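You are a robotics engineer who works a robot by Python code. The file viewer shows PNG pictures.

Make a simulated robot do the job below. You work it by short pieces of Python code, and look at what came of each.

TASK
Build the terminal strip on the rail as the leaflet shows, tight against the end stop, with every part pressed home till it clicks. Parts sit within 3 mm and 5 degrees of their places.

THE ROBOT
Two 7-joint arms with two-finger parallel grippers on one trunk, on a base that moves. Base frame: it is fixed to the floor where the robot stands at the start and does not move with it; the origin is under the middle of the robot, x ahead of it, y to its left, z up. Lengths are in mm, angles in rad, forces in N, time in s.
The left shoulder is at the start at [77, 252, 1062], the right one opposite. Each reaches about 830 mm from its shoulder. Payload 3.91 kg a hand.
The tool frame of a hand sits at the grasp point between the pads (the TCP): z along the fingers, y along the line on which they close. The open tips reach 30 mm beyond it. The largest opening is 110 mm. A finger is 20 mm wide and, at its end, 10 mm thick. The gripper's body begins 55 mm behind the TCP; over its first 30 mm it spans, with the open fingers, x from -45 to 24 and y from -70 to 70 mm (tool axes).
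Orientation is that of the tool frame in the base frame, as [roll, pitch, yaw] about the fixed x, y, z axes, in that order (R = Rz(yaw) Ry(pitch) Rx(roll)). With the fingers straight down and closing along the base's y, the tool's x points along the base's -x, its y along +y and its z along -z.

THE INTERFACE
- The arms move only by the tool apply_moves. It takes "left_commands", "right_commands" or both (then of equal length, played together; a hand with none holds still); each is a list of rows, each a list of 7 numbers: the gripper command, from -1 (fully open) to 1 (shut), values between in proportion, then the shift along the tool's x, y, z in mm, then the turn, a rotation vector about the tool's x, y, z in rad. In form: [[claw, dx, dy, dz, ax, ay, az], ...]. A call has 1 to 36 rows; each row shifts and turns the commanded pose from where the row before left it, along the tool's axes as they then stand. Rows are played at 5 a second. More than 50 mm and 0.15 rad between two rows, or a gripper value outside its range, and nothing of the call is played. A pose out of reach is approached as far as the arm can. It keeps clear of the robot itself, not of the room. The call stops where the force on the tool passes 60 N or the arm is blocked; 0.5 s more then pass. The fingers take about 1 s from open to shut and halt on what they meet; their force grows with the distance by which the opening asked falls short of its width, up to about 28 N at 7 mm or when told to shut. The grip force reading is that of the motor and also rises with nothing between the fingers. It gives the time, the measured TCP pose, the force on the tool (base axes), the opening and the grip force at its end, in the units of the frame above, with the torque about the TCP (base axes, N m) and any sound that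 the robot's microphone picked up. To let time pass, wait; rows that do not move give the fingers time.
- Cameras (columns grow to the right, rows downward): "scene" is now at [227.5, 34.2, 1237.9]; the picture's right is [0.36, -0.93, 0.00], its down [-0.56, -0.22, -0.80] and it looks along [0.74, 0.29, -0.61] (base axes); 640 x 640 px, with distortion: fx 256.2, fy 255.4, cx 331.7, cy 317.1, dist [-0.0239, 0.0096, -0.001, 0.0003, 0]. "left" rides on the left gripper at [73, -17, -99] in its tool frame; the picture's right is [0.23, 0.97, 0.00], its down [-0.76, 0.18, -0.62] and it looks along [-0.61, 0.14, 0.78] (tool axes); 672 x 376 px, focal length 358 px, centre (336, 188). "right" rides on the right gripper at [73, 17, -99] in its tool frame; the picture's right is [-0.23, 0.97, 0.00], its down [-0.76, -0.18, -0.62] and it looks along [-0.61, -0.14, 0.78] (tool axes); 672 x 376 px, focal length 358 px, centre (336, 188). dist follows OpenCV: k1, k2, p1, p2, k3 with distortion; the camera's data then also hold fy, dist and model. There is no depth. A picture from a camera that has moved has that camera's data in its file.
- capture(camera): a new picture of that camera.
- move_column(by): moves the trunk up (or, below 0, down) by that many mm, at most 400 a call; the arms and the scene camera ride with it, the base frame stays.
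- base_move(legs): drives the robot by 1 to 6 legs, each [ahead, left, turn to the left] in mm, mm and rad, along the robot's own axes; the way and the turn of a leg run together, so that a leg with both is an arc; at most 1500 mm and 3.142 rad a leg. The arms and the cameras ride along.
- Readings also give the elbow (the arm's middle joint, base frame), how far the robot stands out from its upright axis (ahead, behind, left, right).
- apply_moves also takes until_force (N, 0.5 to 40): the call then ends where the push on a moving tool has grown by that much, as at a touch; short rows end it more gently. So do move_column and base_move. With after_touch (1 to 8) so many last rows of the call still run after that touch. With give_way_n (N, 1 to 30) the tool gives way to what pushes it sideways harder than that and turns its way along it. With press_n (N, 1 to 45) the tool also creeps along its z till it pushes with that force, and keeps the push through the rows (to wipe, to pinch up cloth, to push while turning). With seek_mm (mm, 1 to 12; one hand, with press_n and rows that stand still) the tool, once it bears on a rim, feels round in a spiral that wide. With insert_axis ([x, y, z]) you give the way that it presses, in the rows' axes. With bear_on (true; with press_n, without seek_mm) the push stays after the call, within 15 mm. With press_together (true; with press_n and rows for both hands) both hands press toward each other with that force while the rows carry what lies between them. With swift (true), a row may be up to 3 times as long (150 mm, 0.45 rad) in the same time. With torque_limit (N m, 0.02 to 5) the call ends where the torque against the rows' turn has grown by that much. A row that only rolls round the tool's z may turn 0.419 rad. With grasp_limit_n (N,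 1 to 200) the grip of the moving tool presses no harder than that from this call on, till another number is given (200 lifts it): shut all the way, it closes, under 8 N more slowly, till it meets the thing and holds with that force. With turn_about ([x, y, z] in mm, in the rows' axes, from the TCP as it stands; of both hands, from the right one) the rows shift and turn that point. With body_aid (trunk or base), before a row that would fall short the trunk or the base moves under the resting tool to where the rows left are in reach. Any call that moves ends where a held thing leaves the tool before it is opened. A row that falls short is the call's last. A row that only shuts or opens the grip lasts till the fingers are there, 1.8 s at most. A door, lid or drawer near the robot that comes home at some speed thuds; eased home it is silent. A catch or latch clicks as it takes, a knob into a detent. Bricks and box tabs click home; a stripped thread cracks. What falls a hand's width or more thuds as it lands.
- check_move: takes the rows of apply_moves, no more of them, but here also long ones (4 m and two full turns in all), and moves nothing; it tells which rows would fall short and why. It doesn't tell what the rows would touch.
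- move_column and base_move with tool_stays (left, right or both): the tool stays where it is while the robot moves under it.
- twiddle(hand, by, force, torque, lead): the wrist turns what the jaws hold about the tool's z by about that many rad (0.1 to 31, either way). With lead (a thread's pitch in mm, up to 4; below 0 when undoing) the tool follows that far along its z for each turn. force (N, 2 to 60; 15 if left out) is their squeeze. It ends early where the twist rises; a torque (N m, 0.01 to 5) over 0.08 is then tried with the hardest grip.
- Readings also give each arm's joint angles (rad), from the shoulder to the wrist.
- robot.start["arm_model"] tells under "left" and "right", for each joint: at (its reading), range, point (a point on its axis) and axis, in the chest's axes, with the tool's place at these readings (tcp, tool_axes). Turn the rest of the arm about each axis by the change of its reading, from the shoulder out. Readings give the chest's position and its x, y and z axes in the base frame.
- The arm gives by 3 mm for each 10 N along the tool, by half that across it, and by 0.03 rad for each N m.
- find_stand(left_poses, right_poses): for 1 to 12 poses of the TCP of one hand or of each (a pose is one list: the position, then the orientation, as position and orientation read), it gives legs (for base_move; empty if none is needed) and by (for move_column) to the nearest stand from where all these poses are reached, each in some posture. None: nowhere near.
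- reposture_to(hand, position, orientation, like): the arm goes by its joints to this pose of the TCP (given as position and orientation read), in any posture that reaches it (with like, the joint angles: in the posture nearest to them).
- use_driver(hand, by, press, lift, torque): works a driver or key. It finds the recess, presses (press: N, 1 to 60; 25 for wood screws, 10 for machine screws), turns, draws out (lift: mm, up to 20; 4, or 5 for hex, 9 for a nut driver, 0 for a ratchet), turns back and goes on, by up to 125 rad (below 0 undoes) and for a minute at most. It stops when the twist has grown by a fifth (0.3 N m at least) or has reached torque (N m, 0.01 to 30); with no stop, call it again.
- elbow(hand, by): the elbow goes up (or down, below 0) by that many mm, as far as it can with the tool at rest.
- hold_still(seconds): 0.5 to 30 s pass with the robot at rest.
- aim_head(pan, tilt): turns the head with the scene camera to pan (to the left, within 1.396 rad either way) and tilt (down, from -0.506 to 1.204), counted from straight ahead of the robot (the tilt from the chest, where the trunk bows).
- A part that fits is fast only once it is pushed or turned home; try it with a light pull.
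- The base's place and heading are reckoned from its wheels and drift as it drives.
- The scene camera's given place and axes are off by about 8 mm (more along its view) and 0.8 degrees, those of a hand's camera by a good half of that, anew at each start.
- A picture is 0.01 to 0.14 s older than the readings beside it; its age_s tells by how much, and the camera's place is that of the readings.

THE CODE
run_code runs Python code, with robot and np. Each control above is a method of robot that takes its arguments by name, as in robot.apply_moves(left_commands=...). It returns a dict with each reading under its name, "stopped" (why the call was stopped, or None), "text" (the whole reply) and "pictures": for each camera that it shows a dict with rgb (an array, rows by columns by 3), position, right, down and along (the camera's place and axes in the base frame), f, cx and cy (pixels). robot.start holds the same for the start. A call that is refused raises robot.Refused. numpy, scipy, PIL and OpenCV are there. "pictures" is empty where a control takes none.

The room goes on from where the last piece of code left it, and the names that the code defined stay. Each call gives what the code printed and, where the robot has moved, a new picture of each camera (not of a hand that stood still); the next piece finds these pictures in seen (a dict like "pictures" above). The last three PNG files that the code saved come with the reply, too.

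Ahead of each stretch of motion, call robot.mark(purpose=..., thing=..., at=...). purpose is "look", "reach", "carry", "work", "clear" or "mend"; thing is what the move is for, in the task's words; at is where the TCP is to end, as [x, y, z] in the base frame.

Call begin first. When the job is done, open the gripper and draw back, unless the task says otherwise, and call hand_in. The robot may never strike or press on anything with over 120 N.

Request:
begin()

```text
The code runs in /workdir/runs/start0.
clock: 0.0
left_position: [285.5, 383.9, 1141.8]
left_orientation: [-3.141, 0.001, -3.14]
left_ft_force: [0.1, 0.2, -0.6]
left_moment: [0.0, 0.03, -0.02]
left_opening: 110.1
left_grip_force: 0.0
left_joint angles: [1.009, 2.189, 0.159, 2.124, 2.407, -1.758, 0.543]
left_elbow: [17.8, 517.9, 1252.2]
right_position: [498.8, -0.4, 1089.2]
right_orientation: [3.14, 0.001, 3.141]
right_ft_force: [0.1, 0.1, -0.1]
right_moment: [0.02, -0.01, -0.02]
right_opening: 109.9
right_grip_force: 0.0
right_joint angles: [2.494, 0.152, -1.401, 1.356, -1.258, 1.854, -1.861]
right_elbow: [386.3, -274.8, 1185.9]
trunk travel left (down, up): [-325.0, 189.0]
robot x, y, heading: [-1.7, 1.4, 0.004]
stands out: [544.0, 311.0, 602.0, 342.0]
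chest position: [59.8, -0.2, 1072.9]
chest axes: [[0.8457, 0.0, -0.5337], [0.0, 1.0, 0.0], [0.5337, 0.0, 0.8457]]
head pan, tilt: [0.368, 0.651]
at 0 s; pictures: scene, right, left
```

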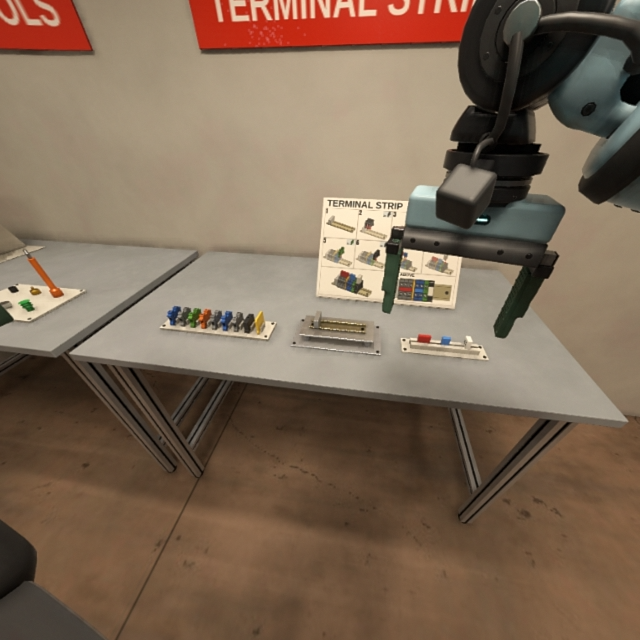

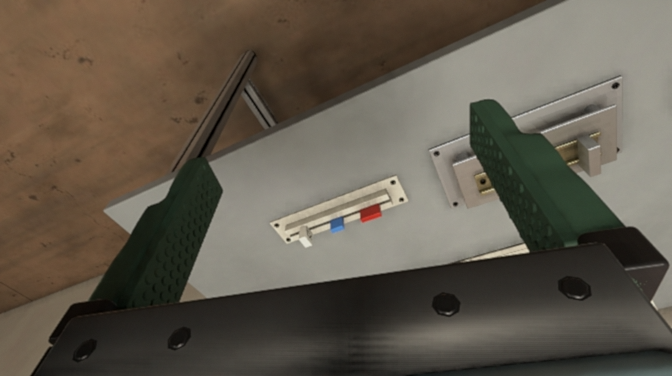

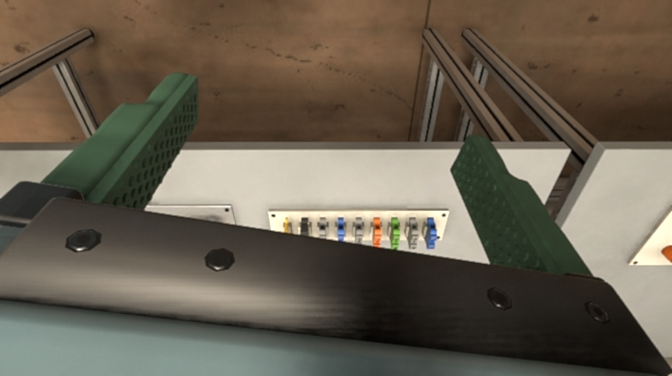

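```python
import cv2, os
from PIL import Image
print(os.getcwd())
print({k:(v if k not in ('pictures','text') else None) for k,v in robot.start.items()})
for k,p in robot.start['pictures'].items():
    print(k,{a:b for a,b in p.items() if a!='rgb'})
def crop(p,box,s,name):
    im=p['rgb'] if isinstance(p,dict) else p
    x0,y0,x1,y1=box
    c=cv2.resize(im[y0:y1,x0:x1],None,fx=s,fy=s,interpolation=cv2.INTER_CUBIC)
    Image.fromarray(c).save(name)
S=robot.start['pictures']
crop(S['scene'],(300,185,480,320),6,'a.png')
crop(S['scene'],(150,290,500,370),4,'b.png')
```

```text
/workdir/runs/start0
{'stopped': None, 'text': None, 'clock': 0.0, 'left_position': [285.5, 383.9, 1141.8], 'left_orientation': [-3.141, 0.001, -3.14], 'left_ft_force': [0.1, 0.2, -0.6], 'left_moment': [0.0, 0.03, -0.02], 'left_opening': 110.1, 'left_grip_force': 0.0, 'left_joint angles': [1.009, 2.189, 0.159, 2.124, 2.407, -1.758, 0.543], 'left_elbow': [17.8, 517.9, 1252.2], 'right_position': [498.8, -0.4, 1089.2], 'right_orientation': [3.14, 0.001, 3.141], 'right_ft_force': [0.1, 0.1, -0.1], 'right_moment': [0.02, -0.01, -0.02], 'right_opening': 109.9, 'right_grip_force': 0.0, 'right_joint angles': [2.494, 0.152, -1.401, 1.356, -1.258, 1.854, -1.861], 'right_elbow': [386.3, -274.8, 1185.9], 'trunk travel left (down, up)': [-325.0, 189.0], 'robot x, y, heading': [-1.7, 1.4, 0.004], 'stands out': [544.0, 311.0, 602.0, 342.0], 'chest position': [59.8, -0.2, 1072.9], 'chest axes': [[0.8457, 0.0, -0.5337], [0.0, 1.0, 0.0], [0.5337, 0.0, 0.8457]], 'head pan, tilt': [0.368, 0.651], 'pictures': None, 'arm_model': {'left': {'at': [1.0095, 2.18882, 0.15813, 2.12372, 2.40663, -1.7572, 0.5428], 'range': [[-1.15192, 2.96706], [-0.40143, 2.56563], [-2.56563, 2.56563], [0.03491, 2.51327], [-2.86234, 2.86234], [-2.00713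, 2.00713], [-3.00197, 3.00197]], 'point': [[20.0, 182.0, 0.0], [20.0, 252.0, 0.0], [-29.0, 333.4, 30.8], [-130.7, 520.5, 129.8], [-76.5, 490.2, 211.6], [51.5, 384.5, 338.5], [80.9, 384.5, 292.1]], 'axis': [[0.0, -1.0, 0.0], [0.5323, 0.0, 0.8465], [0.4905, -0.815, -0.3085], [0.7651, 0.5722, -0.2952], [-0.6126, 0.5057, -0.6075], [-0.4346, -0.8574, -0.2754], [-0.5352, 0.0, 0.8447]], 'slides': [False, False, False, False, False, False, False], 'tcp': [153.2, 384.5, 178.0], 'tool_axes': [[-0.8447, -0.0023, -0.5352], [-0.002, 1.0, -0.0012], [0.5352, 0.0, -0.8447]]}, 'right': {'at': [2.4932, 0.15184, -1.40115, 1.35682, -1.25908, 1.85354, -1.86052], 'range': [[-1.15192, 2.96706], [-0.40143, 2.56563], [-2.56563, 2.56563], [0.03491, 2.51327], [-2.86234, 2.86234], [-2.00713, 2.00713], [-3.00197, 3.00197]], 'point': [[20.0, -182.0, 0.0], [20.0, -252.0, 0.0], [79.6, -267.1, 78.7], [217.3, -273.1, 268.8], [243.3, -193.3, 328.2], [260.7, -1.1, 408.2], [290.1, -1.1, 361.7]], 'axis': [[0.0, -1.0, 0.0], [0.7971, 0.0, -0.6039], [0.5969, -0.1512, 0.7879], [-0.8011, -0.1669, 0.5749], [0.0832, 0.92, 0.383], [-0.8099, 0.2864, -0.5119], [0.5344, 0.0002, -0.8453]], 'slides': [False, False, False, False, False, False, False], 'tcp': [362.2, -1.1, 247.6], 'tool_axes': [[-0.8453, 0.0007, -0.5344], [0.0005, 1.0, 0.0006], [0.5344, 0.0002, -0.8453]]}}}
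scene {'position': array([ 227.5,   34.2, 1237.9]), 'right': array([ 0.3593, -0.9332,  0.    ]), 'down': array([-0.565 , -0.2175, -0.7959]), 'along': array([ 0.7427,  0.286 , -0.6054]), 'f': 256.2, 'cx': 331.7, 'cy': 317.1, 'fy': 255.4, 'dist': array([-0.0239,  0.0096, -0.001 ,  0.0003,  0.    ]), 'model': 'radial', 'age_s': 0.065}
right {'position': array([ 426.7,   16.4, 1185.9]), 'right': array([0.2274, 0.9738, 0.0011]), 'down': array([ 0.7617, -0.1787,  0.6227]), 'along': array([ 0.6067, -0.1408, -0.7825]), 'f': 358.4, 'cx': 336.0, 'cy': 188.0, 'age_s': 0.069}
left {'position': array([ 211.6,  365.4, 1239.1]), 'right': array([-2.306e-01,  9.730e-01, -3.000e-04]), 'down': array([0.7593, 0.1801, 0.6253]), 'along': array([ 0.6085,  0.1439, -0.7804]), 'f': 358.4, 'cx': 336.0, 'cy': 188.0, 'age_s': 0.098}
at 0 s; pictures: a.png, b.png
```

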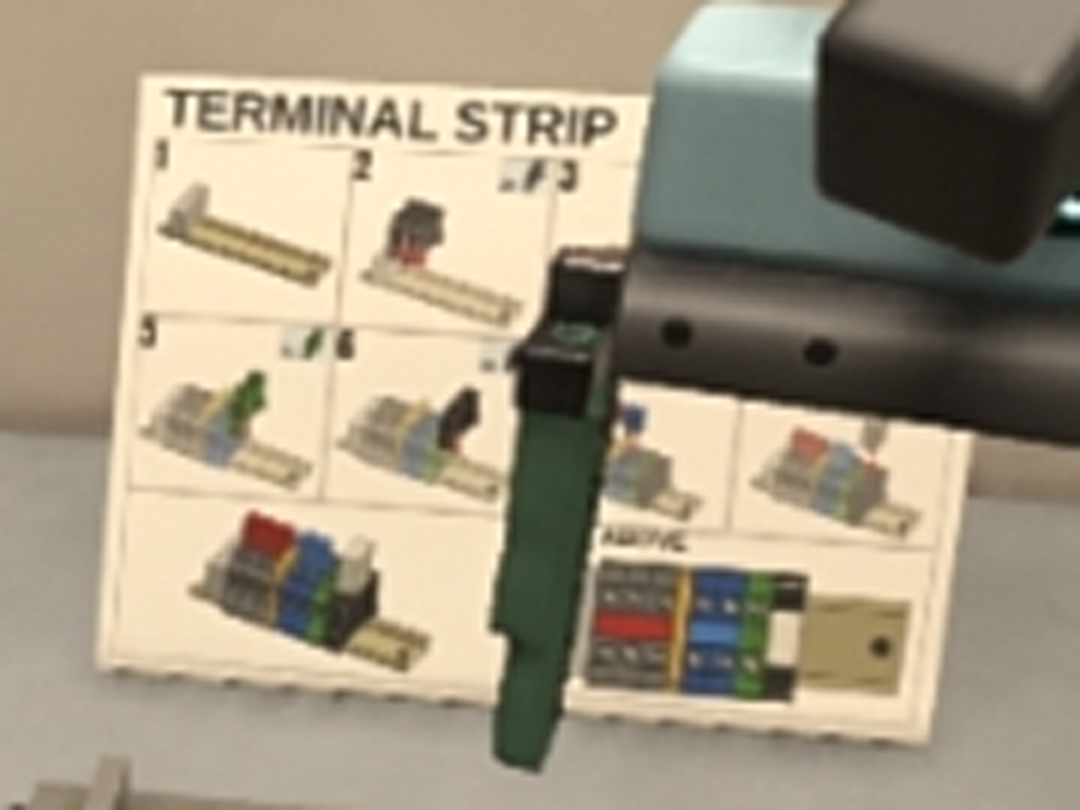

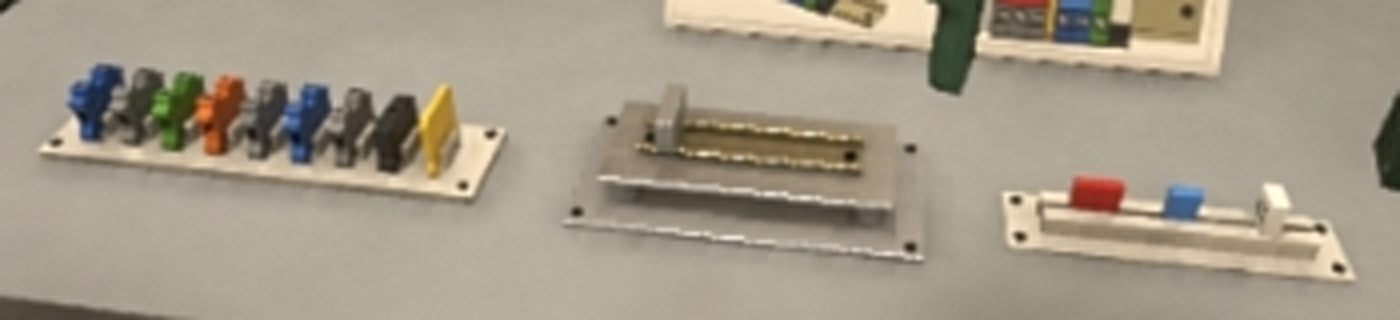

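```python
from scipy.spatial.transform import Rotation as Rot
def ray(p,u,v):
    fy=p.get('fy',p['f'])
    if 'dist' in p:
        K=np.array([[p['f'],0,p['cx']],[0,fy,p['cy']],[0,0,1]])
        x,y=cv2.undistortPoints(np.array([[[u,v]]],float),K,np.array(p['dist']))[0,0]
    else:
        x,y=(u-p['cx'])/p['f'],(v-p['cy'])/fy
    d=np.array(p['along'])+x*np.array(p['right'])+y*np.array(p['down'])
    return np.array(p['position'],float),d/np.linalg.norm(d)
def proj(p,P):
    P=np.atleast_2d(np.array(P,float))-np.array(p['position'])
    z=P@np.array(p['along']);x=P@np.array(p['right'])/z;y=P@np.array(p['down'])/z
    if 'dist' in p:
        k1,k2,p1,p2,k3=p['dist'];r2=x*x+y*y
        f=1+k1*r2+k2*r2**2+k3*r2**3
        x,y=x*f+2*p1*x*y+p2*(r2+2*x*x),y*f+p1*(r2+2*y*y)+2*p2*x*y
    return np.c_[p['cx']+p['f']*x,p['cy']+p.get('fy',p['f'])*y]
def onz(p,u,v,z):
    o,d=ray(p,u,v);return o+d*(z-o[2])/d[2]
def tri(obs):
    A=np.zeros((3,3));b=np.zeros(3);rs=[]
    for p,u,v in obs:
        o,d=ray(p,u,v);M=np.eye(3)-np.outer(d,d);A+=M;b+=M@o;rs.append((o,M))
    X=np.linalg.solve(A,b)
    return X,[float(np.linalg.norm(M@(X-o))) for o,M in rs]
def gcrop(p,box,s,name,step=10,pts=None):
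    im=p['rgb'] if isinstance(p,dict) else p
    x0,y0,x1,y1=box
    c=cv2.resize(np.ascontiguousarray(im[y0:y1,x0:x1]),None,fx=s,fy=s,interpolation=cv2.INTER_CUBIC)
    c=cv2.copyMakeBorder(c,0,22,0,34,cv2.BORDER_CONSTANT,value=(255,255,255))
    H,W=(y1-y0)*s,(x1-x0)*s
    for x in range(-(-x0//step)*step,x1,step):
        X=int((x-x0+.5)*s);cv2.line(c,(X,H-6),(X,H+4),(255,0,0),1);cv2.putText(c,str(x),(X-12,H+17),0,.38,(0,0,0),1)
    for y in range(-(-y0//step)*step,y1,step):
        Y=int((y-y0+.5)*s);cv2.line(c,(W-6,Y),(W+4,Y),(255,0,0),1);cv2.putText(c,str(y),(W+6,Y+4),0,.38,(0,0,0),1)
    if pts is not None:
        for u,v in pts:
            cv2.drawMarker(c,(int(round((u-x0+.5)*s-.5)),int(round((v-y0+.5)*s-.5))),(255,0,255),cv2.MARKER_CROSS,9,1)
    Image.fromarray(c).save(name)
def blob(p,u,v,r=4,dark=True):
    im=p['rgb'].astype(float).mean(2)
    for _ in range(3):
        x0,y0=int(round(u))-r,int(round(v))-r
        w=im[y0:y0+2*r+1,x0:x0+2*r+1]
        w=(np.median(w)-w) if dark else (w-np.median(w))
        w=np.clip(w-0.35*w.max(),0,None)
        yy,xx=np.mgrid[:2*r+1,:2*r+1]
        u,v=x0+(w*xx).sum()/w.sum(),y0+(w*yy).sum()/w.sum()
    return u,v
np.set_printoptions(precision=2,suppress=True,linewidth=150)
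sc,R0,L0=S['scene'],S['right'],S['left']
def sp(x,y): return (150+x/4-.5,290+y/4-.5)
pairs=[('base NL',sp(577,212),(615,86)),('base NR',sp(910,247),(437,154)),('base FR',sp(910,149),(455,204)),('tray NL',sp(1020,236),(393,182)),('tray FL',sp(1016,200),(402,199)),('tray NR',sp(1338,268),(277,225)),('tray FR',sp(1321,229),(288,240))]
for n,a,b in pairs:
    a=blob(sc,*a,r=2);b=blob(R0,*b,r=3)
    print(n,a,b,tri([(sc,*a),(R0,*b)]))
pairs=[('T NL',sp(55,142),(443,214)),('T NR',sp(463,186),(274,214)),('base NL',sp(577,212),(227,210))]
for n,a,b in pairs:
    a=blob(sc,*a,r=2);b=blob(L0,*b,r=3)
    print(n,a,b,tri([(sc,*a),(L0,*b)]))
gcrop(R0,(260,60,640,260),4,'a.png',20)
gcrop(L0,(260,195,460,260),7,'b.png',10)
```

```text
base NL (np.float64(293.77093206951025), np.float64(342.53883622959455)) (np.float64(615.1014097316962), np.float64(85.29411095952706)) (array([691.39, 329.32, 736.32]), [0.19860808825403575, 0.1986080882540286])
base NR (np.float64(377.1772566130352), np.float64(351.4086446686665)) (np.float64(436.20213170917395), np.float64(152.91358964598402)) (array([751.91,  98.57, 726.05]), [0.9311065559645201, 0.9311065559645761])
base FR (np.float64(377.19457336665477), np.float64(326.74366297750805)) (np.float64(455.0316255534472), np.float64(203.53510436432637)) (array([872.  , 125.68, 716.02]), [0.46603089322484015, 0.466030893224866])
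tray NL (np.float64(404.5911637931035), np.float64(348.598275862069)) (np.float64(392.4122084178499), np.float64(181.85737829614604)) (array([794.87,  27.28, 722.45]), [1.8138865524096754, 1.8138865524096537])
tray FL (np.float64(403.52224392966787), np.float64(339.5312308121686)) (np.float64(401.1294449097693), np.float64(199.05599126881393)) (array([840.64,  36.57, 715.86]), [1.3036964140462175, 1.3036964140462413])
tray NR (np.float64(484.0553789354938), np.float64(356.56307045431237)) (np.float64(276.3188714886357), np.float64(224.7622326488331)) (array([ 835.26, -183.46,  729.98]), [3.6003064669645597, 3.6003064669646845])
tray FR (np.float64(479.3150870843701), np.float64(346.7034607554852)) (np.float64(287.8005517241379), np.float64(239.18413793103448)) (array([ 877.39, -175.67,  727.11]), [4.201358164468963, 4.201358164468916])
T NL (np.float64(163.588161209068), np.float64(325.1176128657237)) (np.float64(443.3764275348602), np.float64(214.75525269733106)) (array([543.42, 615.66, 829.44]), [0.744169901843153, 0.7441699018432328])
T NR (np.float64(265.31309665871123), np.float64(335.8748508353222)) (np.float64(272.8843529411765), np.float64(215.18)) (array([612.39, 357.46, 820.42]), [2.0903873151776247, 2.090387315177497])
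base NL (np.float64(293.77093206951025), np.float64(342.53883622959455)) (np.float64(226.41315001361286), np.float64(209.51728832017423)) (array([621.99, 284.05, 814.86]), [2.48668389552547, 2.486683895525574])
at 0 s; pictures: a.png, b.png
```

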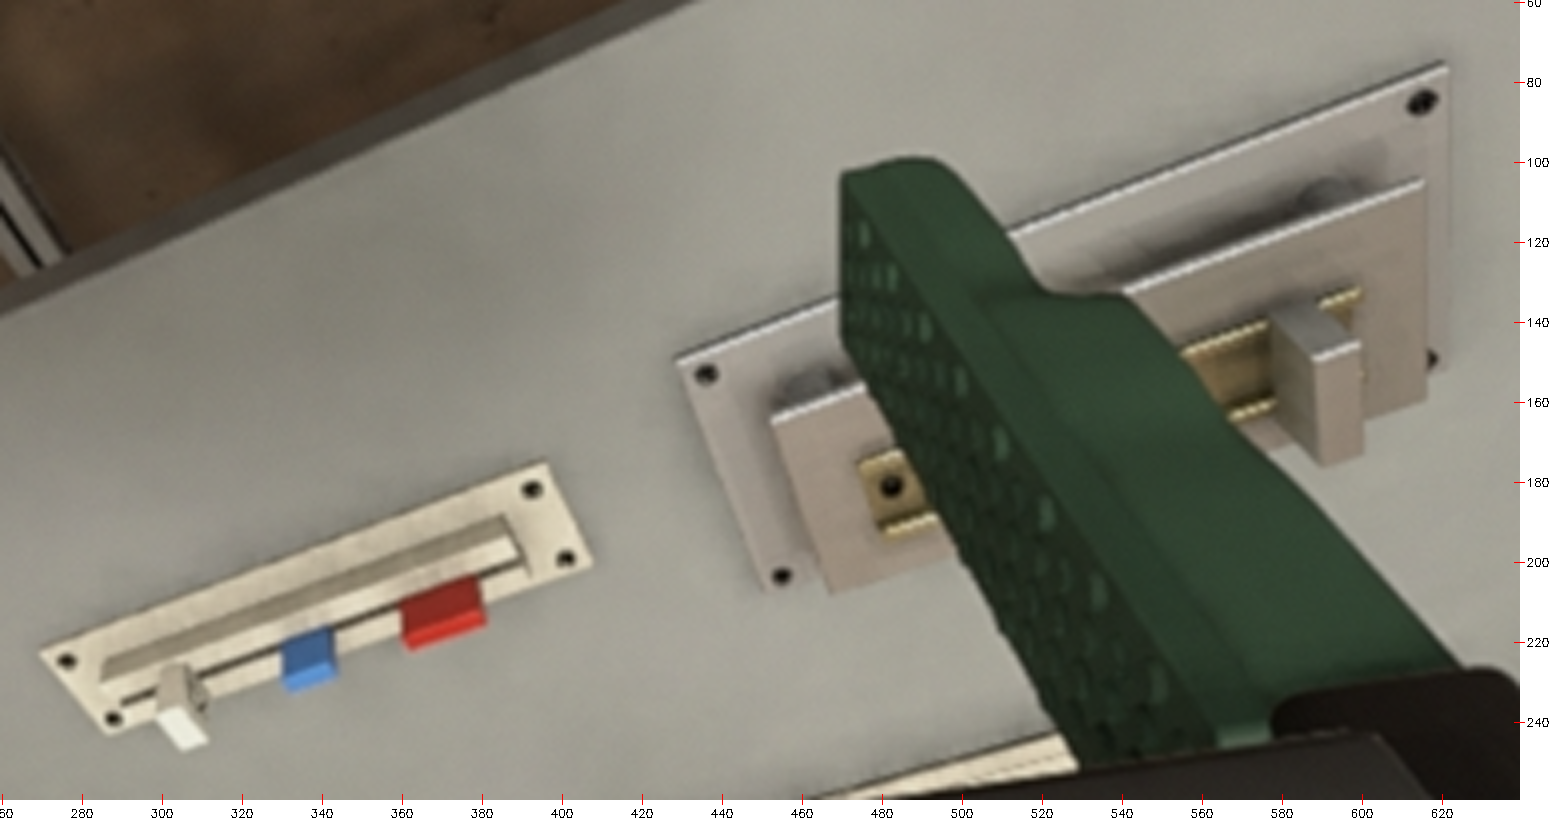

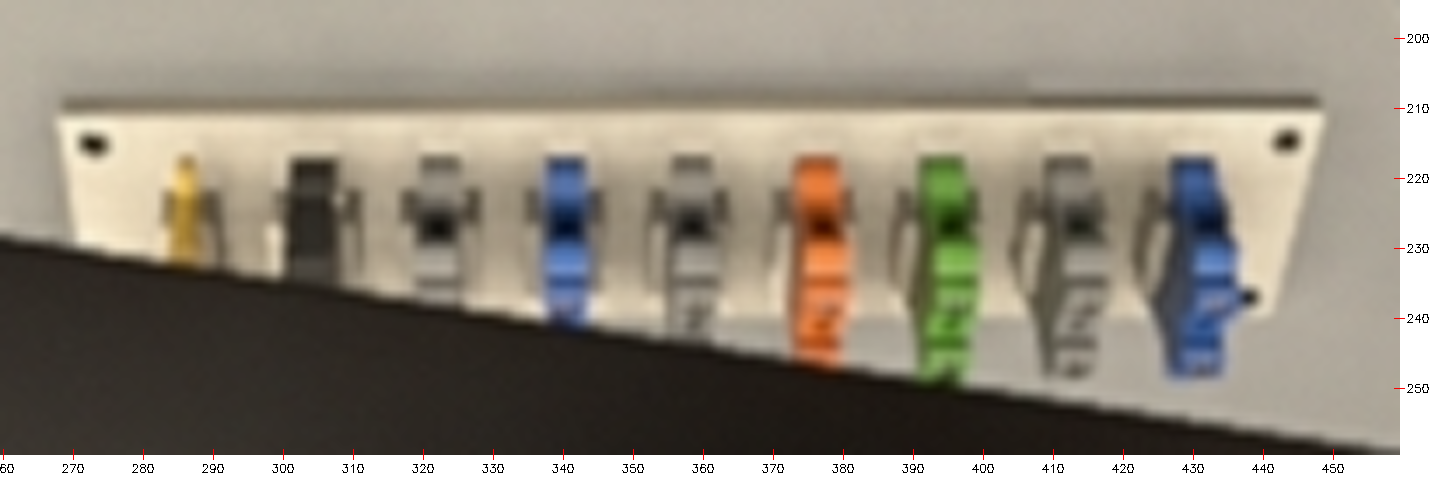

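```python
print(tri([(R0,615.1,85.3),(L0,226.4,209.5)]))
print(tri([(R0,615.1,85.3),(L0,226.4,209.5),(sc,293.8,342.5)]))
for z in (800,810,820):
    print(z)
    for n,p,u,v in [('NL',R0,615.1,85.3),('NR',R0,436.2,152.9),('FR',R0,455,203.5),('tNL',R0,392.4,181.9),('tNR',R0,276.3,224.8),('NL',L0,226.4,209.5),('TNR',L0,272.9,215.2),('TNL',L0,443.4,214.8),('NL',sc,293.8,342.5),('NR',sc,377.2,351.4),('FR',sc,377.2,326.7),('tNL',sc,404.6,348.6),('tNR',sc,484,356.6),('TNR',sc,265.3,335.9),('TNL',sc,163.6,325.1),('edgeL',sc,70,355),('edgeR',sc,627,422),('leafL',sc,316,296),('leafR',sc,455,309)]:
        print('  ',n,onz(p,u,v,z))
print(robot.check_move.__doc__)
```

```text
(array([648.59, 281.79, 798.81]), [5.6532519873271285, 5.65325198732709])
(array([642.27, 285.46, 800.34]), [10.519367381863558, 5.025503148666543, 11.066103570545902])
800
   NL [654.01 285.2  800.  ]
   NR [699.33  84.57 800.  ]
   FR [792.13 105.72 800.  ]
   tNL [733.07  23.94 800.  ]
   tNR [ 774.1  -156.14  800.  ]
   NL [639.92 280.96 800.  ]
   TNR [635.02 357.17 800.  ]
   TNL [568.38 634.07 800.  ]
   NL [632.5  291.66 800.  ]
   NR [676.53  90.01 800.  ]
   FR [768.72 111.37 800.  ]
   tNL [709.82  29.83 800.  ]
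   tNR [ 749.33 -149.98  800.  ]
   TNR [628.15 371.98 800.  ]
   TNL [565.25 656.84 800.  ]
   edgeL [398.7  770.77 800.  ]
   edgeR [ 659.84 -383.8   800.  ]
   leafL [850.18 327.27 800.  ]
   leafR [932.61 -85.27 800.  ]
810
   NL [648.12 278.23 810.  ]
   NR [692.26  82.8  810.  ]
   FR [782.66 103.41 810.  ]
   tNL [725.14  23.74 810.  ]
   tNR [ 765.09 -151.67  810.  ]
   NL [630.17 282.88 810.  ]
   TNR [625.38 357.36 810.  ]
   TNL [560.25 627.95 810.  ]
   NL [623.25 285.78 810.  ]
   NR [666.28  88.73 810.  ]
   FR [756.37 109.6  810.  ]
   tNL [698.8   29.93 810.  ]
   tNR [ 737.41 -145.77  810.  ]
   TNR [619.   364.26 810.  ]
   TNL [557.54 642.62 810.  ]
   edgeL [394.79 753.95 810.  ]
   edgeR [ 649.97 -374.25  810.  ]
   leafL [835.96 320.58 810.  ]
   leafR [916.51 -82.54 810.  ]
820
   NL [642.23 271.27 820.  ]
   NR [685.2   81.04 820.  ]
   FR [773.19 101.09 820.  ]
   tNL [717.2   23.55 820.  ]
   tNR [ 756.09 -147.2   820.  ]
   NL [620.41 284.81 820.  ]
   TNR [615.74 357.54 820.  ]
   TNL [552.13 621.83 820.  ]
   NL [614.  279.9 820. ]
   NR [656.02  87.46 820.  ]
   FR [744.01 107.84 820.  ]
   tNL [687.79  30.03 820.  ]
   tNR [ 725.5  -141.56  820.  ]
   TNR [609.86 356.55 820.  ]
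   TNL [549.83 628.4  820.  ]
   edgeL [390.88 737.13 820.  ]
   edgeR [ 640.1  -364.71  820.  ]
   leafL [821.74 313.89 820.  ]
   leafR [900.41 -79.82 820.  ]
None
at 0 s; pictures: none, as the robot has not moved
```

```python
th=0.232
def R2(a): return np.array([[np.cos(a),-np.sin(a)],[np.sin(a),np.cos(a)]])
al=R2(th/2)@np.array([205,20.])
print(al)
def show(r):
    print('stopped',r.get('stopped'))
    print(r['text'])
robot.mark(purpose="reach",thing="grey terminal block",at=[630,450,1000])
r=robot.base_move(legs=[[float(al[0]),float(al[1]),th]])
show(r)
last=r
```

```text
[201.31  43.59]
stopped None
clock: 2.0
left_position: [377.3, 504.5, 1141.5]
left_orientation: [-3.141, 0.003, -2.906]
left_ft_force: [0.6, 0.4, 0.3]
left_moment: [-0.02, -0.01, 0.03]
left_opening: 110.1
left_grip_force: 0.0
left_joint angles: [1.009, 2.189, 0.159, 2.124, 2.407, -1.758, 0.543]
left_elbow: [89.9, 573.9, 1250.6]
right_position: [674.8, 179.8, 1088.8]
right_orientation: [3.141, -0.001, -2.908]
right_ft_force: [-0.3, 0.4, 0.5]
right_moment: [-0.01, 0.05, 0.0]
right_opening: 109.9
right_grip_force: 0.1
right_joint angles: [2.494, 0.152, -1.401, 1.356, -1.258, 1.854, -1.861]
right_elbow: [628.6, -115.6, 1186.2]
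trunk travel left (down, up): [-325.0, 189.0]
robot x, y, heading: [186.5, 61.3, 0.232]
stands out: [545.0, 311.0, 602.0, 342.0]
chest position: [247.7, 78.7, 1073.3]
chest axes: [[0.8224, 0.1957, -0.5342], [-0.2316, 0.9728, -0.0002], [0.5196, 0.1239, 0.8453]]
head pan, tilt: [0.368, 0.651]
at 2 s; pictures: scene, right, left
```

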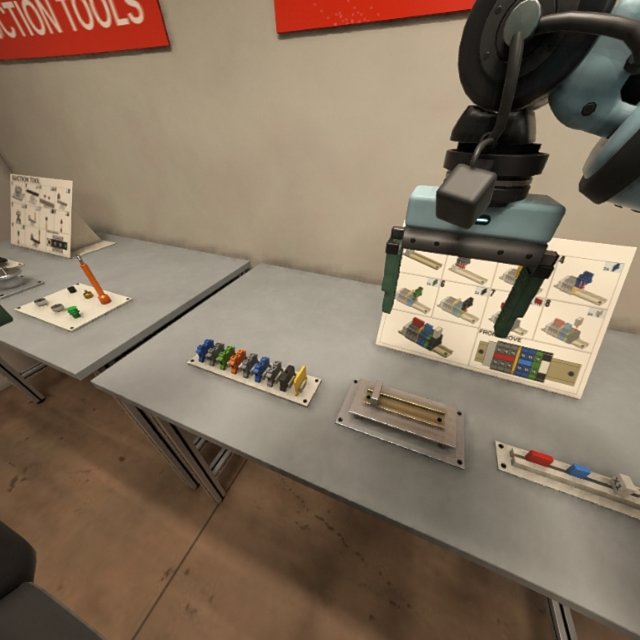

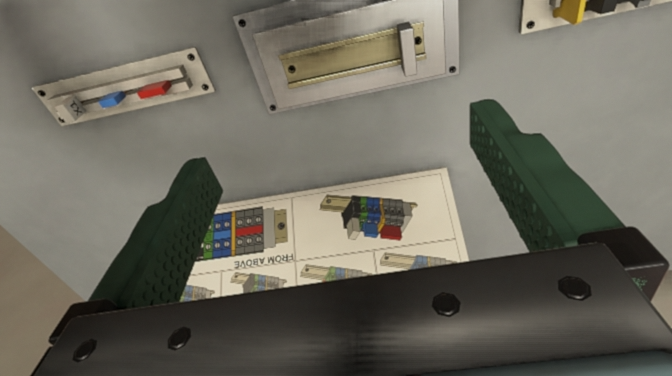

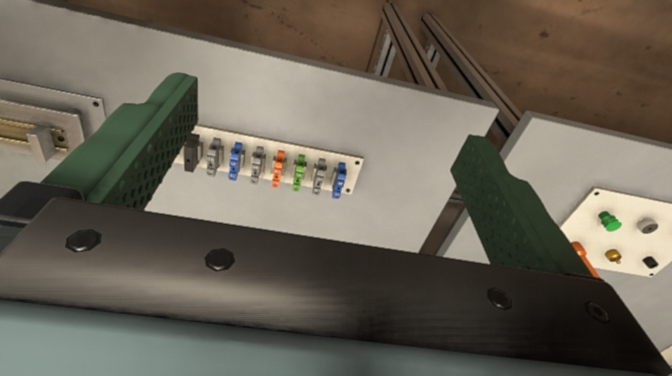

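```python
P1=dict(seen)
im=P1['right']['rgb'][160:310,180:480][::-1,::-1]
Image.fromarray(cv2.resize(np.ascontiguousarray(im),None,fx=5,fy=5,interpolation=cv2.INTER_CUBIC)).save('a.png')
gcrop(P1['right'],(220,0,480,125),6,'b.png',10)
gcrop(P1['scene'],(370,230,640,410),5,'c.png',20)
```

```text
at 2 s; pictures: a.png, b.png, c.png
```

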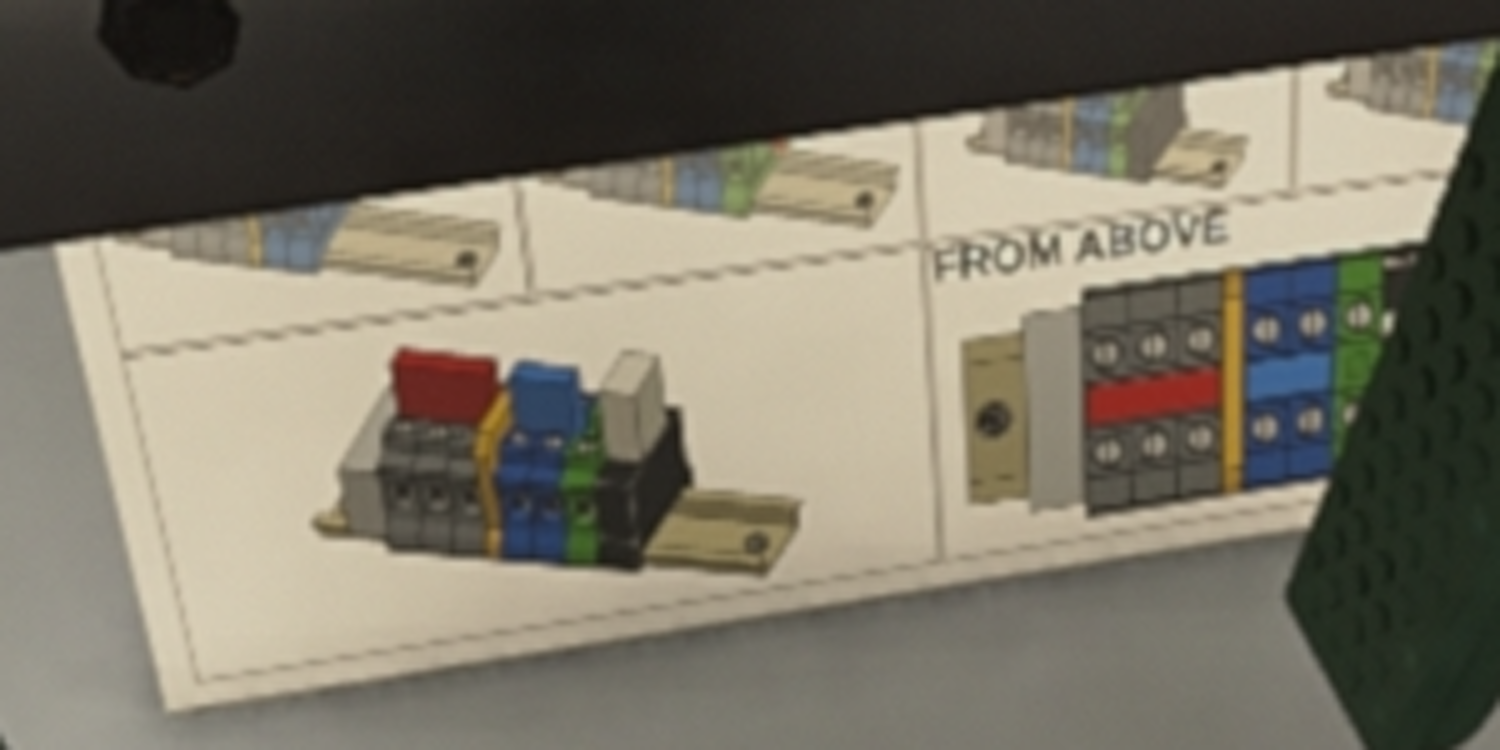

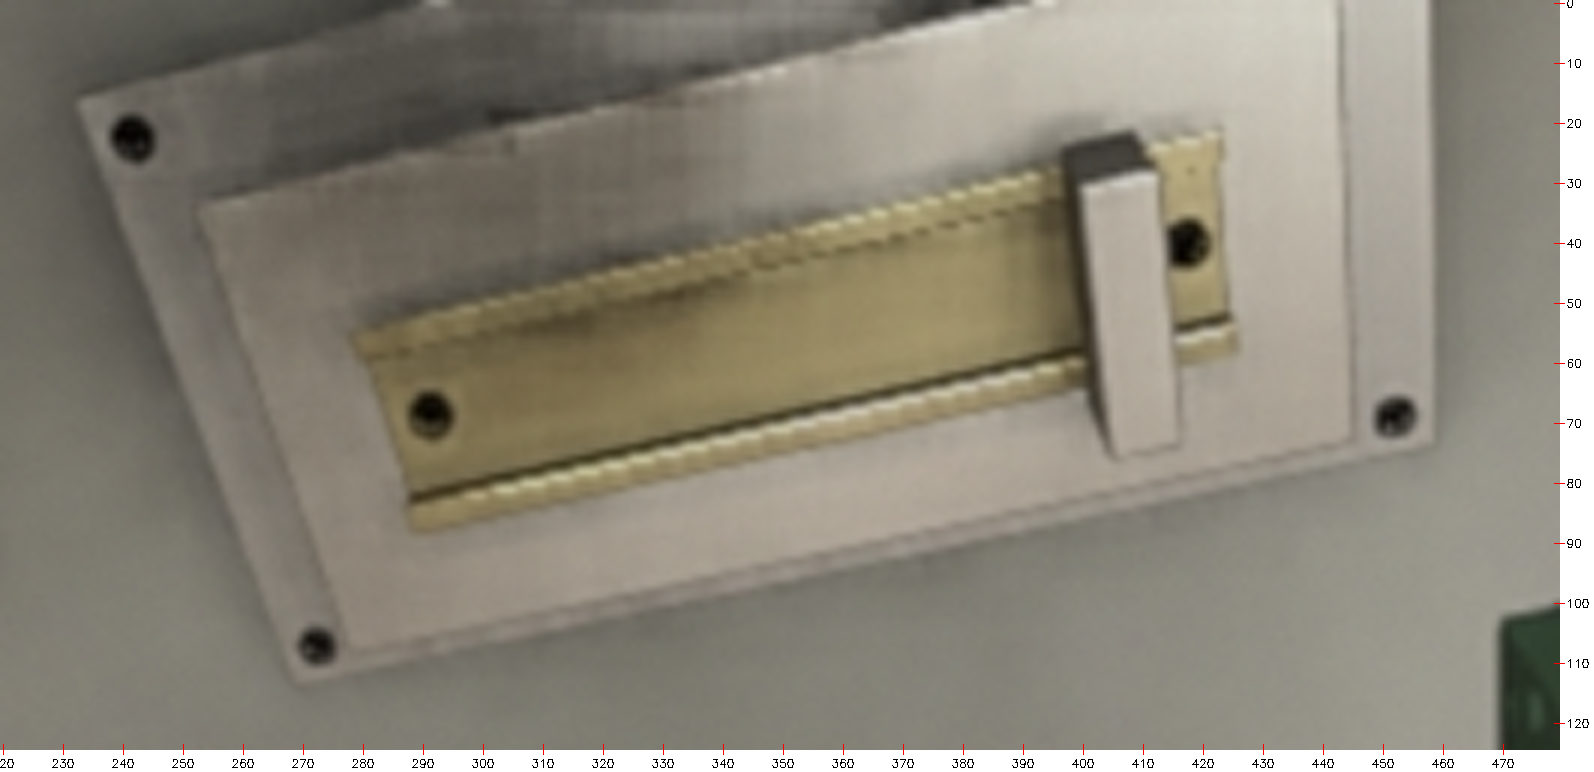

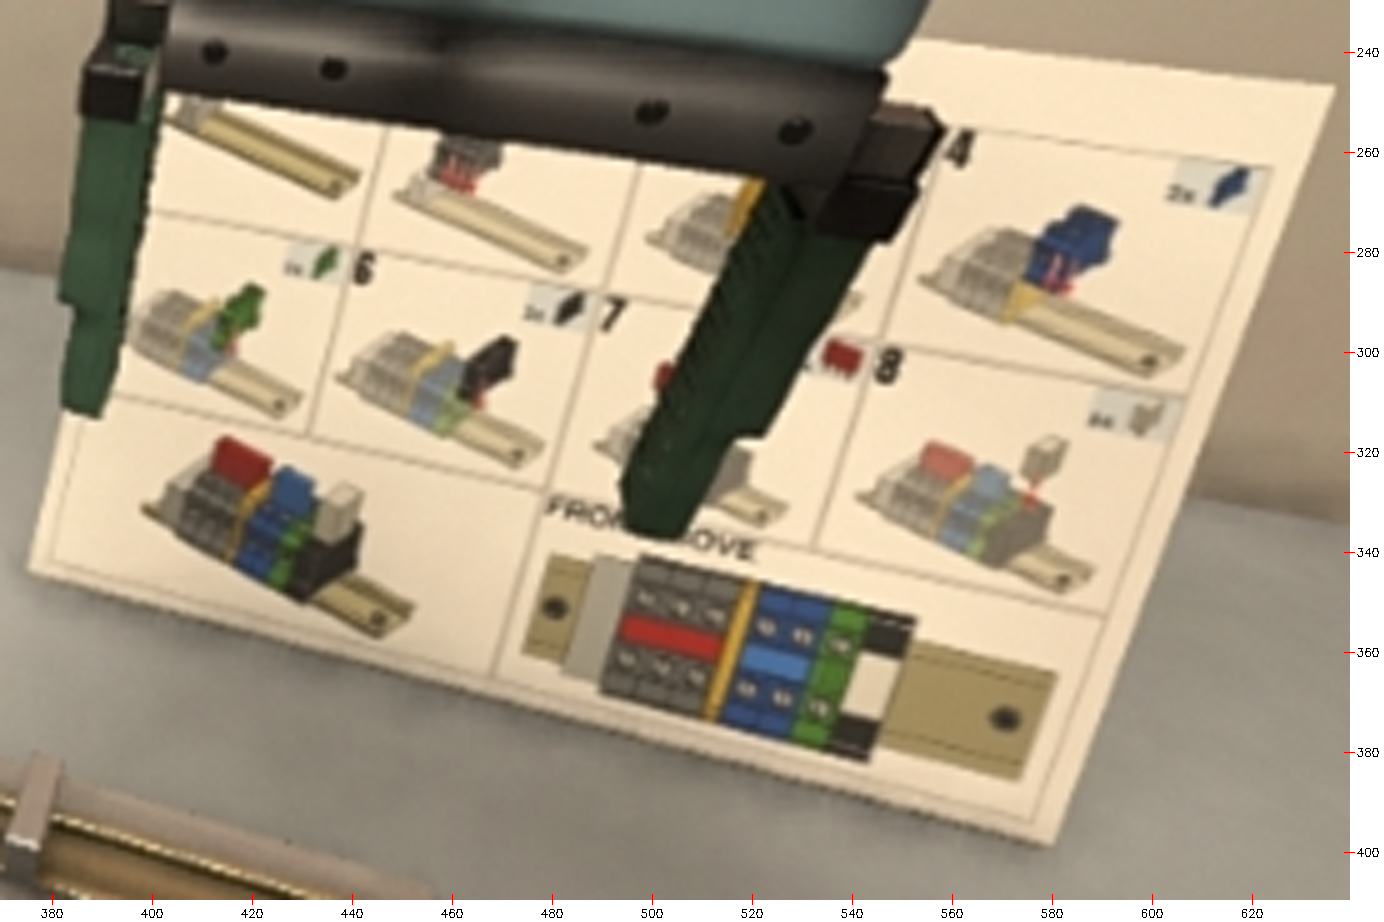

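```python
from scipy.optimize import least_squares
TH=0.232
Rw=Rot.from_euler('z',TH).as_matrix()   # work frame -> base
def W(p): return np.array(p,float)@Rw      # base -> work
def B(p): return np.array(p,float)@Rw.T    # work -> base
PICS={'s0':('scene',sc,0),'r0':('right',R0,0),'l0':('left',L0,0),'s1':('scene',P1['scene'],1),'r1':('right',P1['right'],1),'l1':('left',P1['left'],1)}
OBS=[]
def add(pic,name,u,v,r=3,w=1.0):
    if r:
        u2,v2=blob(PICS[pic][1],u,v,r)
        if np.hypot(u2-u,v2-v)>2.5: print('far',pic,name,u,v,u2,v2)
        u,v=u2,v2
    OBS.append((pic,name,u,v,w))
for n,(u,v) in dict(bNL=(293.8,342.5),bNR=(377.2,351.4),bFR=(377.2,326.7),bFL=(302.4,319.8),jNL=(404.6,348.6),jFL=(403.5,339.5),jNR=(484,356.6),TNL=(163.6,325.1),TNR=(265.3,335.9),TFR=(272,323)).items(): add('s0',n,u,v,2)
for n,(u,v) in dict(bNL=(615.1,85.3),bNR=(436.2,152.9),bFR=(455,203.5),jNL=(392.4,181.9),jFL=(401.1,199),jNR=(276.3,224.8),jFR=(287.8,239.2),rR=(482.3,181)).items(): add('r0',n,u,v,3)
for n,(u,v) in dict(bNL=(226.4,209.5),TNR=(272.9,215.2),TNL=(443.4,214.8)).items(): add('l0',n,u,v,3)
for n,(u,v) in dict(bNR=(241.5,22.5),bFR=(272.3,107.3),bFL=(452,68.7),rR=(291.2,68.6),rL=(417.3,40),jNL=(191,57),jFL=(205,87),jNR=(41,93),jFR=(66,119),TFR=(530,25)).items(): add('r1',n,u,v,5)
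for n,(u,v) in dict(bNL=(96,103),TNL=(357,163),TFL=(348,190),rL=(60,138)).items(): add('l1',n,u,v,3)
for n,(u,v) in dict(bNL=(339,419),bNR=(460,463),bFR=(459,413),bFL=(356,381),jNL=(503,466),jFL=(501,446),TNL=(191,361),TNR=(305,402),TFR=(317,380)).items(): add('s1',n,u,v,3)
def corr(p,c,od=None):
    q=dict(p);M=np.c_[p['right'],p['down'],p['along']].astype(float)
    pos=np.array(p['position'],float)+M@c[:3];M=M@Rot.from_rotvec(c[3:6]).as_matrix()
    if od is not None:
        Rz=Rot.from_euler('z',od[2]).as_matrix();pos=Rz@pos+np.array([od[0],od[1],0]);M=Rz@M
    q['position']=pos;q['right'],q['down'],q['along']=M.T
    return q
CAL={k:np.zeros(6) for k in ('scene','left','right')};PT={};OD=np.zeros(3)
EXTRA=[]
def ba(verbose=True):
    global OD
    names=sorted({o[1] for o in OBS});pics=sorted({o[0] for o in OBS})
    x0=[CAL['scene'],CAL['left'],CAL['right'],OD]
    for n in names:
        if n not in PT:
            o=[o for o in OBS if o[1]==n][-1];PT[n]=W(onz(PICS[o[0]][1],o[2],o[3],805))
        x0.append(PT[n])
    x0.append(np.zeros(6*len(pics)))
    x0=np.concatenate(x0)
    byp={k:[o for o in OBS if o[0]==k] for k in pics}
    def unpack(x):
        return dict(scene=x[:6],left=x[6:12],right=x[12:18]),x[18:21],{n:x[21+3*i:24+3*i] for i,n in enumerate(names)},x[21+3*len(names):].reshape(-1,6)
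    def f(x,parts=False):
        c,od,pt,pp=unpack(x);res=[];per={}
        for i,k in enumerate(pics):
            cam,p,st=PICS[k];q=corr(p,c[cam]+pp[i],od if st==0 else None)
            uv=proj(q,B([pt[o[1]] for o in byp[k]]))
            e=uv-np.array([o[2:4] for o in byp[k]]);per[k]=e
            res.append((e*np.array([o[4] for o in byp[k]])[:,None]).ravel()/0.3)
            res.append(pp[i]/np.array([.3]*3+[.001]*3))
        if parts: return per
        res+= [c['scene']/np.array([6,6,9,.01,.01,.01]),c['left']/np.array([3,3,5,.006,.006,.006]),c['right']/np.array([3,3,5,.006,.006,.006]),od/np.array([5,5,.01])]
        for g in 'bjT':
            zs=[pt[g+s][2] for s in ('NL','NR','FL','FR') if g+s in pt];res.append((np.array(zs)-np.mean(zs))/.1)
            if len(zs)==4:
                a,b_,c_,d=[pt[g+s][:2] for s in ('NL','NR','FL','FR')]
                res.append((a-b_-c_+d)/.1);res.append([((a-b_)/np.linalg.norm(a-b_))@(c_-a)/.1])
        res.append([(pt['rL'][2]-pt['rR'][2])/.1])
        for e in EXTRA: res.append(np.atleast_1d(e(pt,c)))
        return np.concatenate(res)
    s=least_squares(f,x0,loss='soft_l1',f_scale=2,x_scale='jac')
    c,od,pt,pp=unpack(s.x);CAL.update(c);OD=od;PT.update(pt)
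    if verbose:
        cov=np.linalg.pinv(s.jac.T@s.jac);sd=np.sqrt(np.diag(cov))
        for k in c: print(k,c[k][:3],np.degrees(c[k][3:]))
        print('od',od[:2],od[2])
        for i,n in enumerate(names): print(n,pt[n],sd[21+3*i:24+3*i])
        for k,e in f(s.x,True).items(): print(k,'rms %.2f'%np.sqrt((e**2).mean()),[(o[1],np.round(x,1)) for o,x in zip(byp[k],e) if np.abs(x).max()>.8])
ba()
```

```text
far r1 jFR 66 119 61.11416909620991 119.91521865889213
scene [ 7.78 -1.47 12.41] [ 0.61  0.18 -0.39]
left [ 0.51  2.77 -0.25] [-0.41  0.2   0.22]
right [-0.8  -3.82 -2.87] [ 0.13  0.12 -0.12]
od [-2.82 -2.06] 0.0025282973449319798
TFL [755.88 490.29 804.83] [4.73 4.33 6.  ]
TFR [755.72 205.11 804.82] [4.57 2.49 6.  ]
TNL [701.43 490.32 804.82] [4.28 4.32 6.  ]
TNR [701.28 205.14 804.83] [4.12 2.44 6.  ]
bFL [785.35 128.58 801.96] [4.87 2.65 6.06]
bFR [784.51 -75.9  801.94] [4.98 4.07 6.06]
bNL [690.84 128.94 801.95] [4.02 2.56 6.06]
bNR [690.02 -75.54 801.95] [4.15 4.01 6.06]
jFL [ 744.1  -141.92  800.68] [4.68 4.71 6.09]
jFR [ 743.56 -326.48  800.72] [4.96 6.86 6.09]
jNL [ 710.03 -141.79  800.68] [4.39 4.69 6.09]
jNR [ 709.49 -326.31  800.65] [4.69 6.85 6.09]
rL [738.13  90.49 829.25] [4.42 2.74 5.87]
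rR [736.94 -35.59 829.26] [4.49 3.64 5.87]
l0 rms 0.08 []
l1 rms 0.12 []
r0 rms 0.12 []
r1 rms 0.21 []
s0 rms 0.12 []
s1 rms 0.14 []
at 2 s; pictures: none, as the robot has not moved
```

```python
from scipy.spatial.transform import Slerp
from scipy.interpolate import PchipInterpolator
def Rtool(yaw,tiltn=0,tiltt=0):
    # fingers down; yaw=0: tool x along -n ; returns in work frame
    return Rot.from_euler('x',tiltn).as_matrix()@Rot.from_euler('y',tiltt).as_matrix()@Rot.from_euler('z',yaw).as_matrix()@np.diag([-1.,1,-1])
def pose(h,r=None):
    r=r or last
    return W(r[h+'_position']),Rw.T@Rot.from_euler('xyz',r[h+'_orientation']).as_matrix()
def claw(op): return float(np.clip(1-2*op/110.,-1,1))
def rows_from(p0,R0_,seq):
    rows=[];p,R=np.array(p0,float),R0_
    for g,q,Q in seq:
        d=R.T@(np.array(q)-p);a=Rot.from_matrix(R.T@Q).as_rotvec()
        rows.append([float(g)]+[float(x) for x in d]+[float(x) for x in a]);p,R=np.array(q,float),Q
    return rows
def path(h,wps,Rend,g0,g1=None,n=None,vmax=42,wmax=0.14,start=None,rot_span=(0,1),ease=0.5):
    p0,R0_=start or pose(h)
    g1=g0 if g1 is None else g1
    pts=np.array([p0]+[np.array(w,float) for w in wps])
    s=np.r_[0,np.cumsum(np.maximum(np.linalg.norm(np.diff(pts,axis=0),axis=1),1e-3))]
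    cur=PchipInterpolator(s/s[-1],pts)
    sl=Slerp([0,1],Rot.from_matrix([R0_,Rend]))
    N=n or 1
    while True:
        u=np.arange(1,N+1)/N;e=(1-ease)*u+ease*(3*u**2-2*u**3)
        ur=np.clip((e-rot_span[0])/(rot_span[1]-rot_span[0]),0,1)
        seq=[(g1,cur(a),sl([b]).as_matrix()[0]) for a,b in zip(e,ur)]
        rows=rows_from(p0,R0_,seq);A=np.array(rows)
        if n or (np.linalg.norm(A[:,1:4],axis=1).max()<=vmax and np.linalg.norm(A[:,4:],axis=1).max()<=wmax): return rows
        N+=1
def st(r=None,h='left'):
    r=r or last
    p,R=pose(h,r)
    e=Rot.from_matrix(R@RT[h].T).as_rotvec()
    print(h,'t=%.1f'%r['clock'],'p',p,'rot err deg',np.degrees(e),'F',W(r[h+'_ft_force']),'M',W(r[h+'_moment']),'open',r[h+'_opening'],'grip',r[h+'_grip_force'],'stopped',r['stopped'])
    extra=[l for l in r['text'].split('\n') if not any(l.startswith(k) for k in ('clock','left_','right_','trunk travel','robot x','stands out','chest','head pan'))]
    if extra: print('   ',extra)
RT={'left':Rtool(np.pi/2),'right':Rtool(-np.pi/2)}
print(RT)
print(pose('left'),pose('right'))
p0,R0_=pose('left')
seq=[(0,[728,281,940],RT['left']),(0,[728,281,850],RT['left']),(0,[728,462,850],RT['left']),(0,[728,281,940],RT['left']),(0,[738,60,940],RT['left']),(0,[738,60,880],RT['left']),(0,[738,-20,880],RT['left'])]
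print(robot.check_move(left_commands=rows_from(p0,R0_,seq))['text'])
p0,R0_=pose('right')
seq=[(0,[700,-200,1000],RT['right']),(0,[727,-180,860],RT['right']),(0,[727,-300,860],RT['right']),(0,[738,50,950],RT['right']),(0,[738,50,900],RT['right'])]
print(robot.check_move(right_commands=rows_from(p0,R0_,seq))['text'])
gcrop(P1['scene'],(180,330,330,415),8,'a.png',10)
gcrop(P1['left'],(170,120,370,205),7,'b.png',10)
gcrop(P1['right'],(25,40,225,130),7,'c.png',10)
```

```text
{'left': array([[-0., -1.,  0.],
       [-1.,  0.,  0.],
       [ 0.,  0., -1.]]), 'right': array([[-0.,  1.,  0.],
       [ 1.,  0.,  0.],
       [ 0.,  0., -1.]])}
(array([ 483.19,  404.23, 1141.5 ]), array([[-1., -0.,  0.],
       [-0.,  1., -0.],
       [-0., -0., -1.]])) (array([ 698.06,   19.83, 1088.8 ]), array([[-1., -0., -0.],
       [-0.,  1.,  0.],
       [ 0.,  0., -1.]]))
left hand would fall short: row 5, 6, 7 (row 5: joint 2 at its end (1 is at the shoulder); short by 111.0 mm and 0.0 rad; the last pose is in reach with the trunk moved by 50.0 mm; with body_aid the robot looks for a place from which the rows are in reach)
every row is in reach
at 2 s; pictures: scene, a.png, b.png, c.png
```

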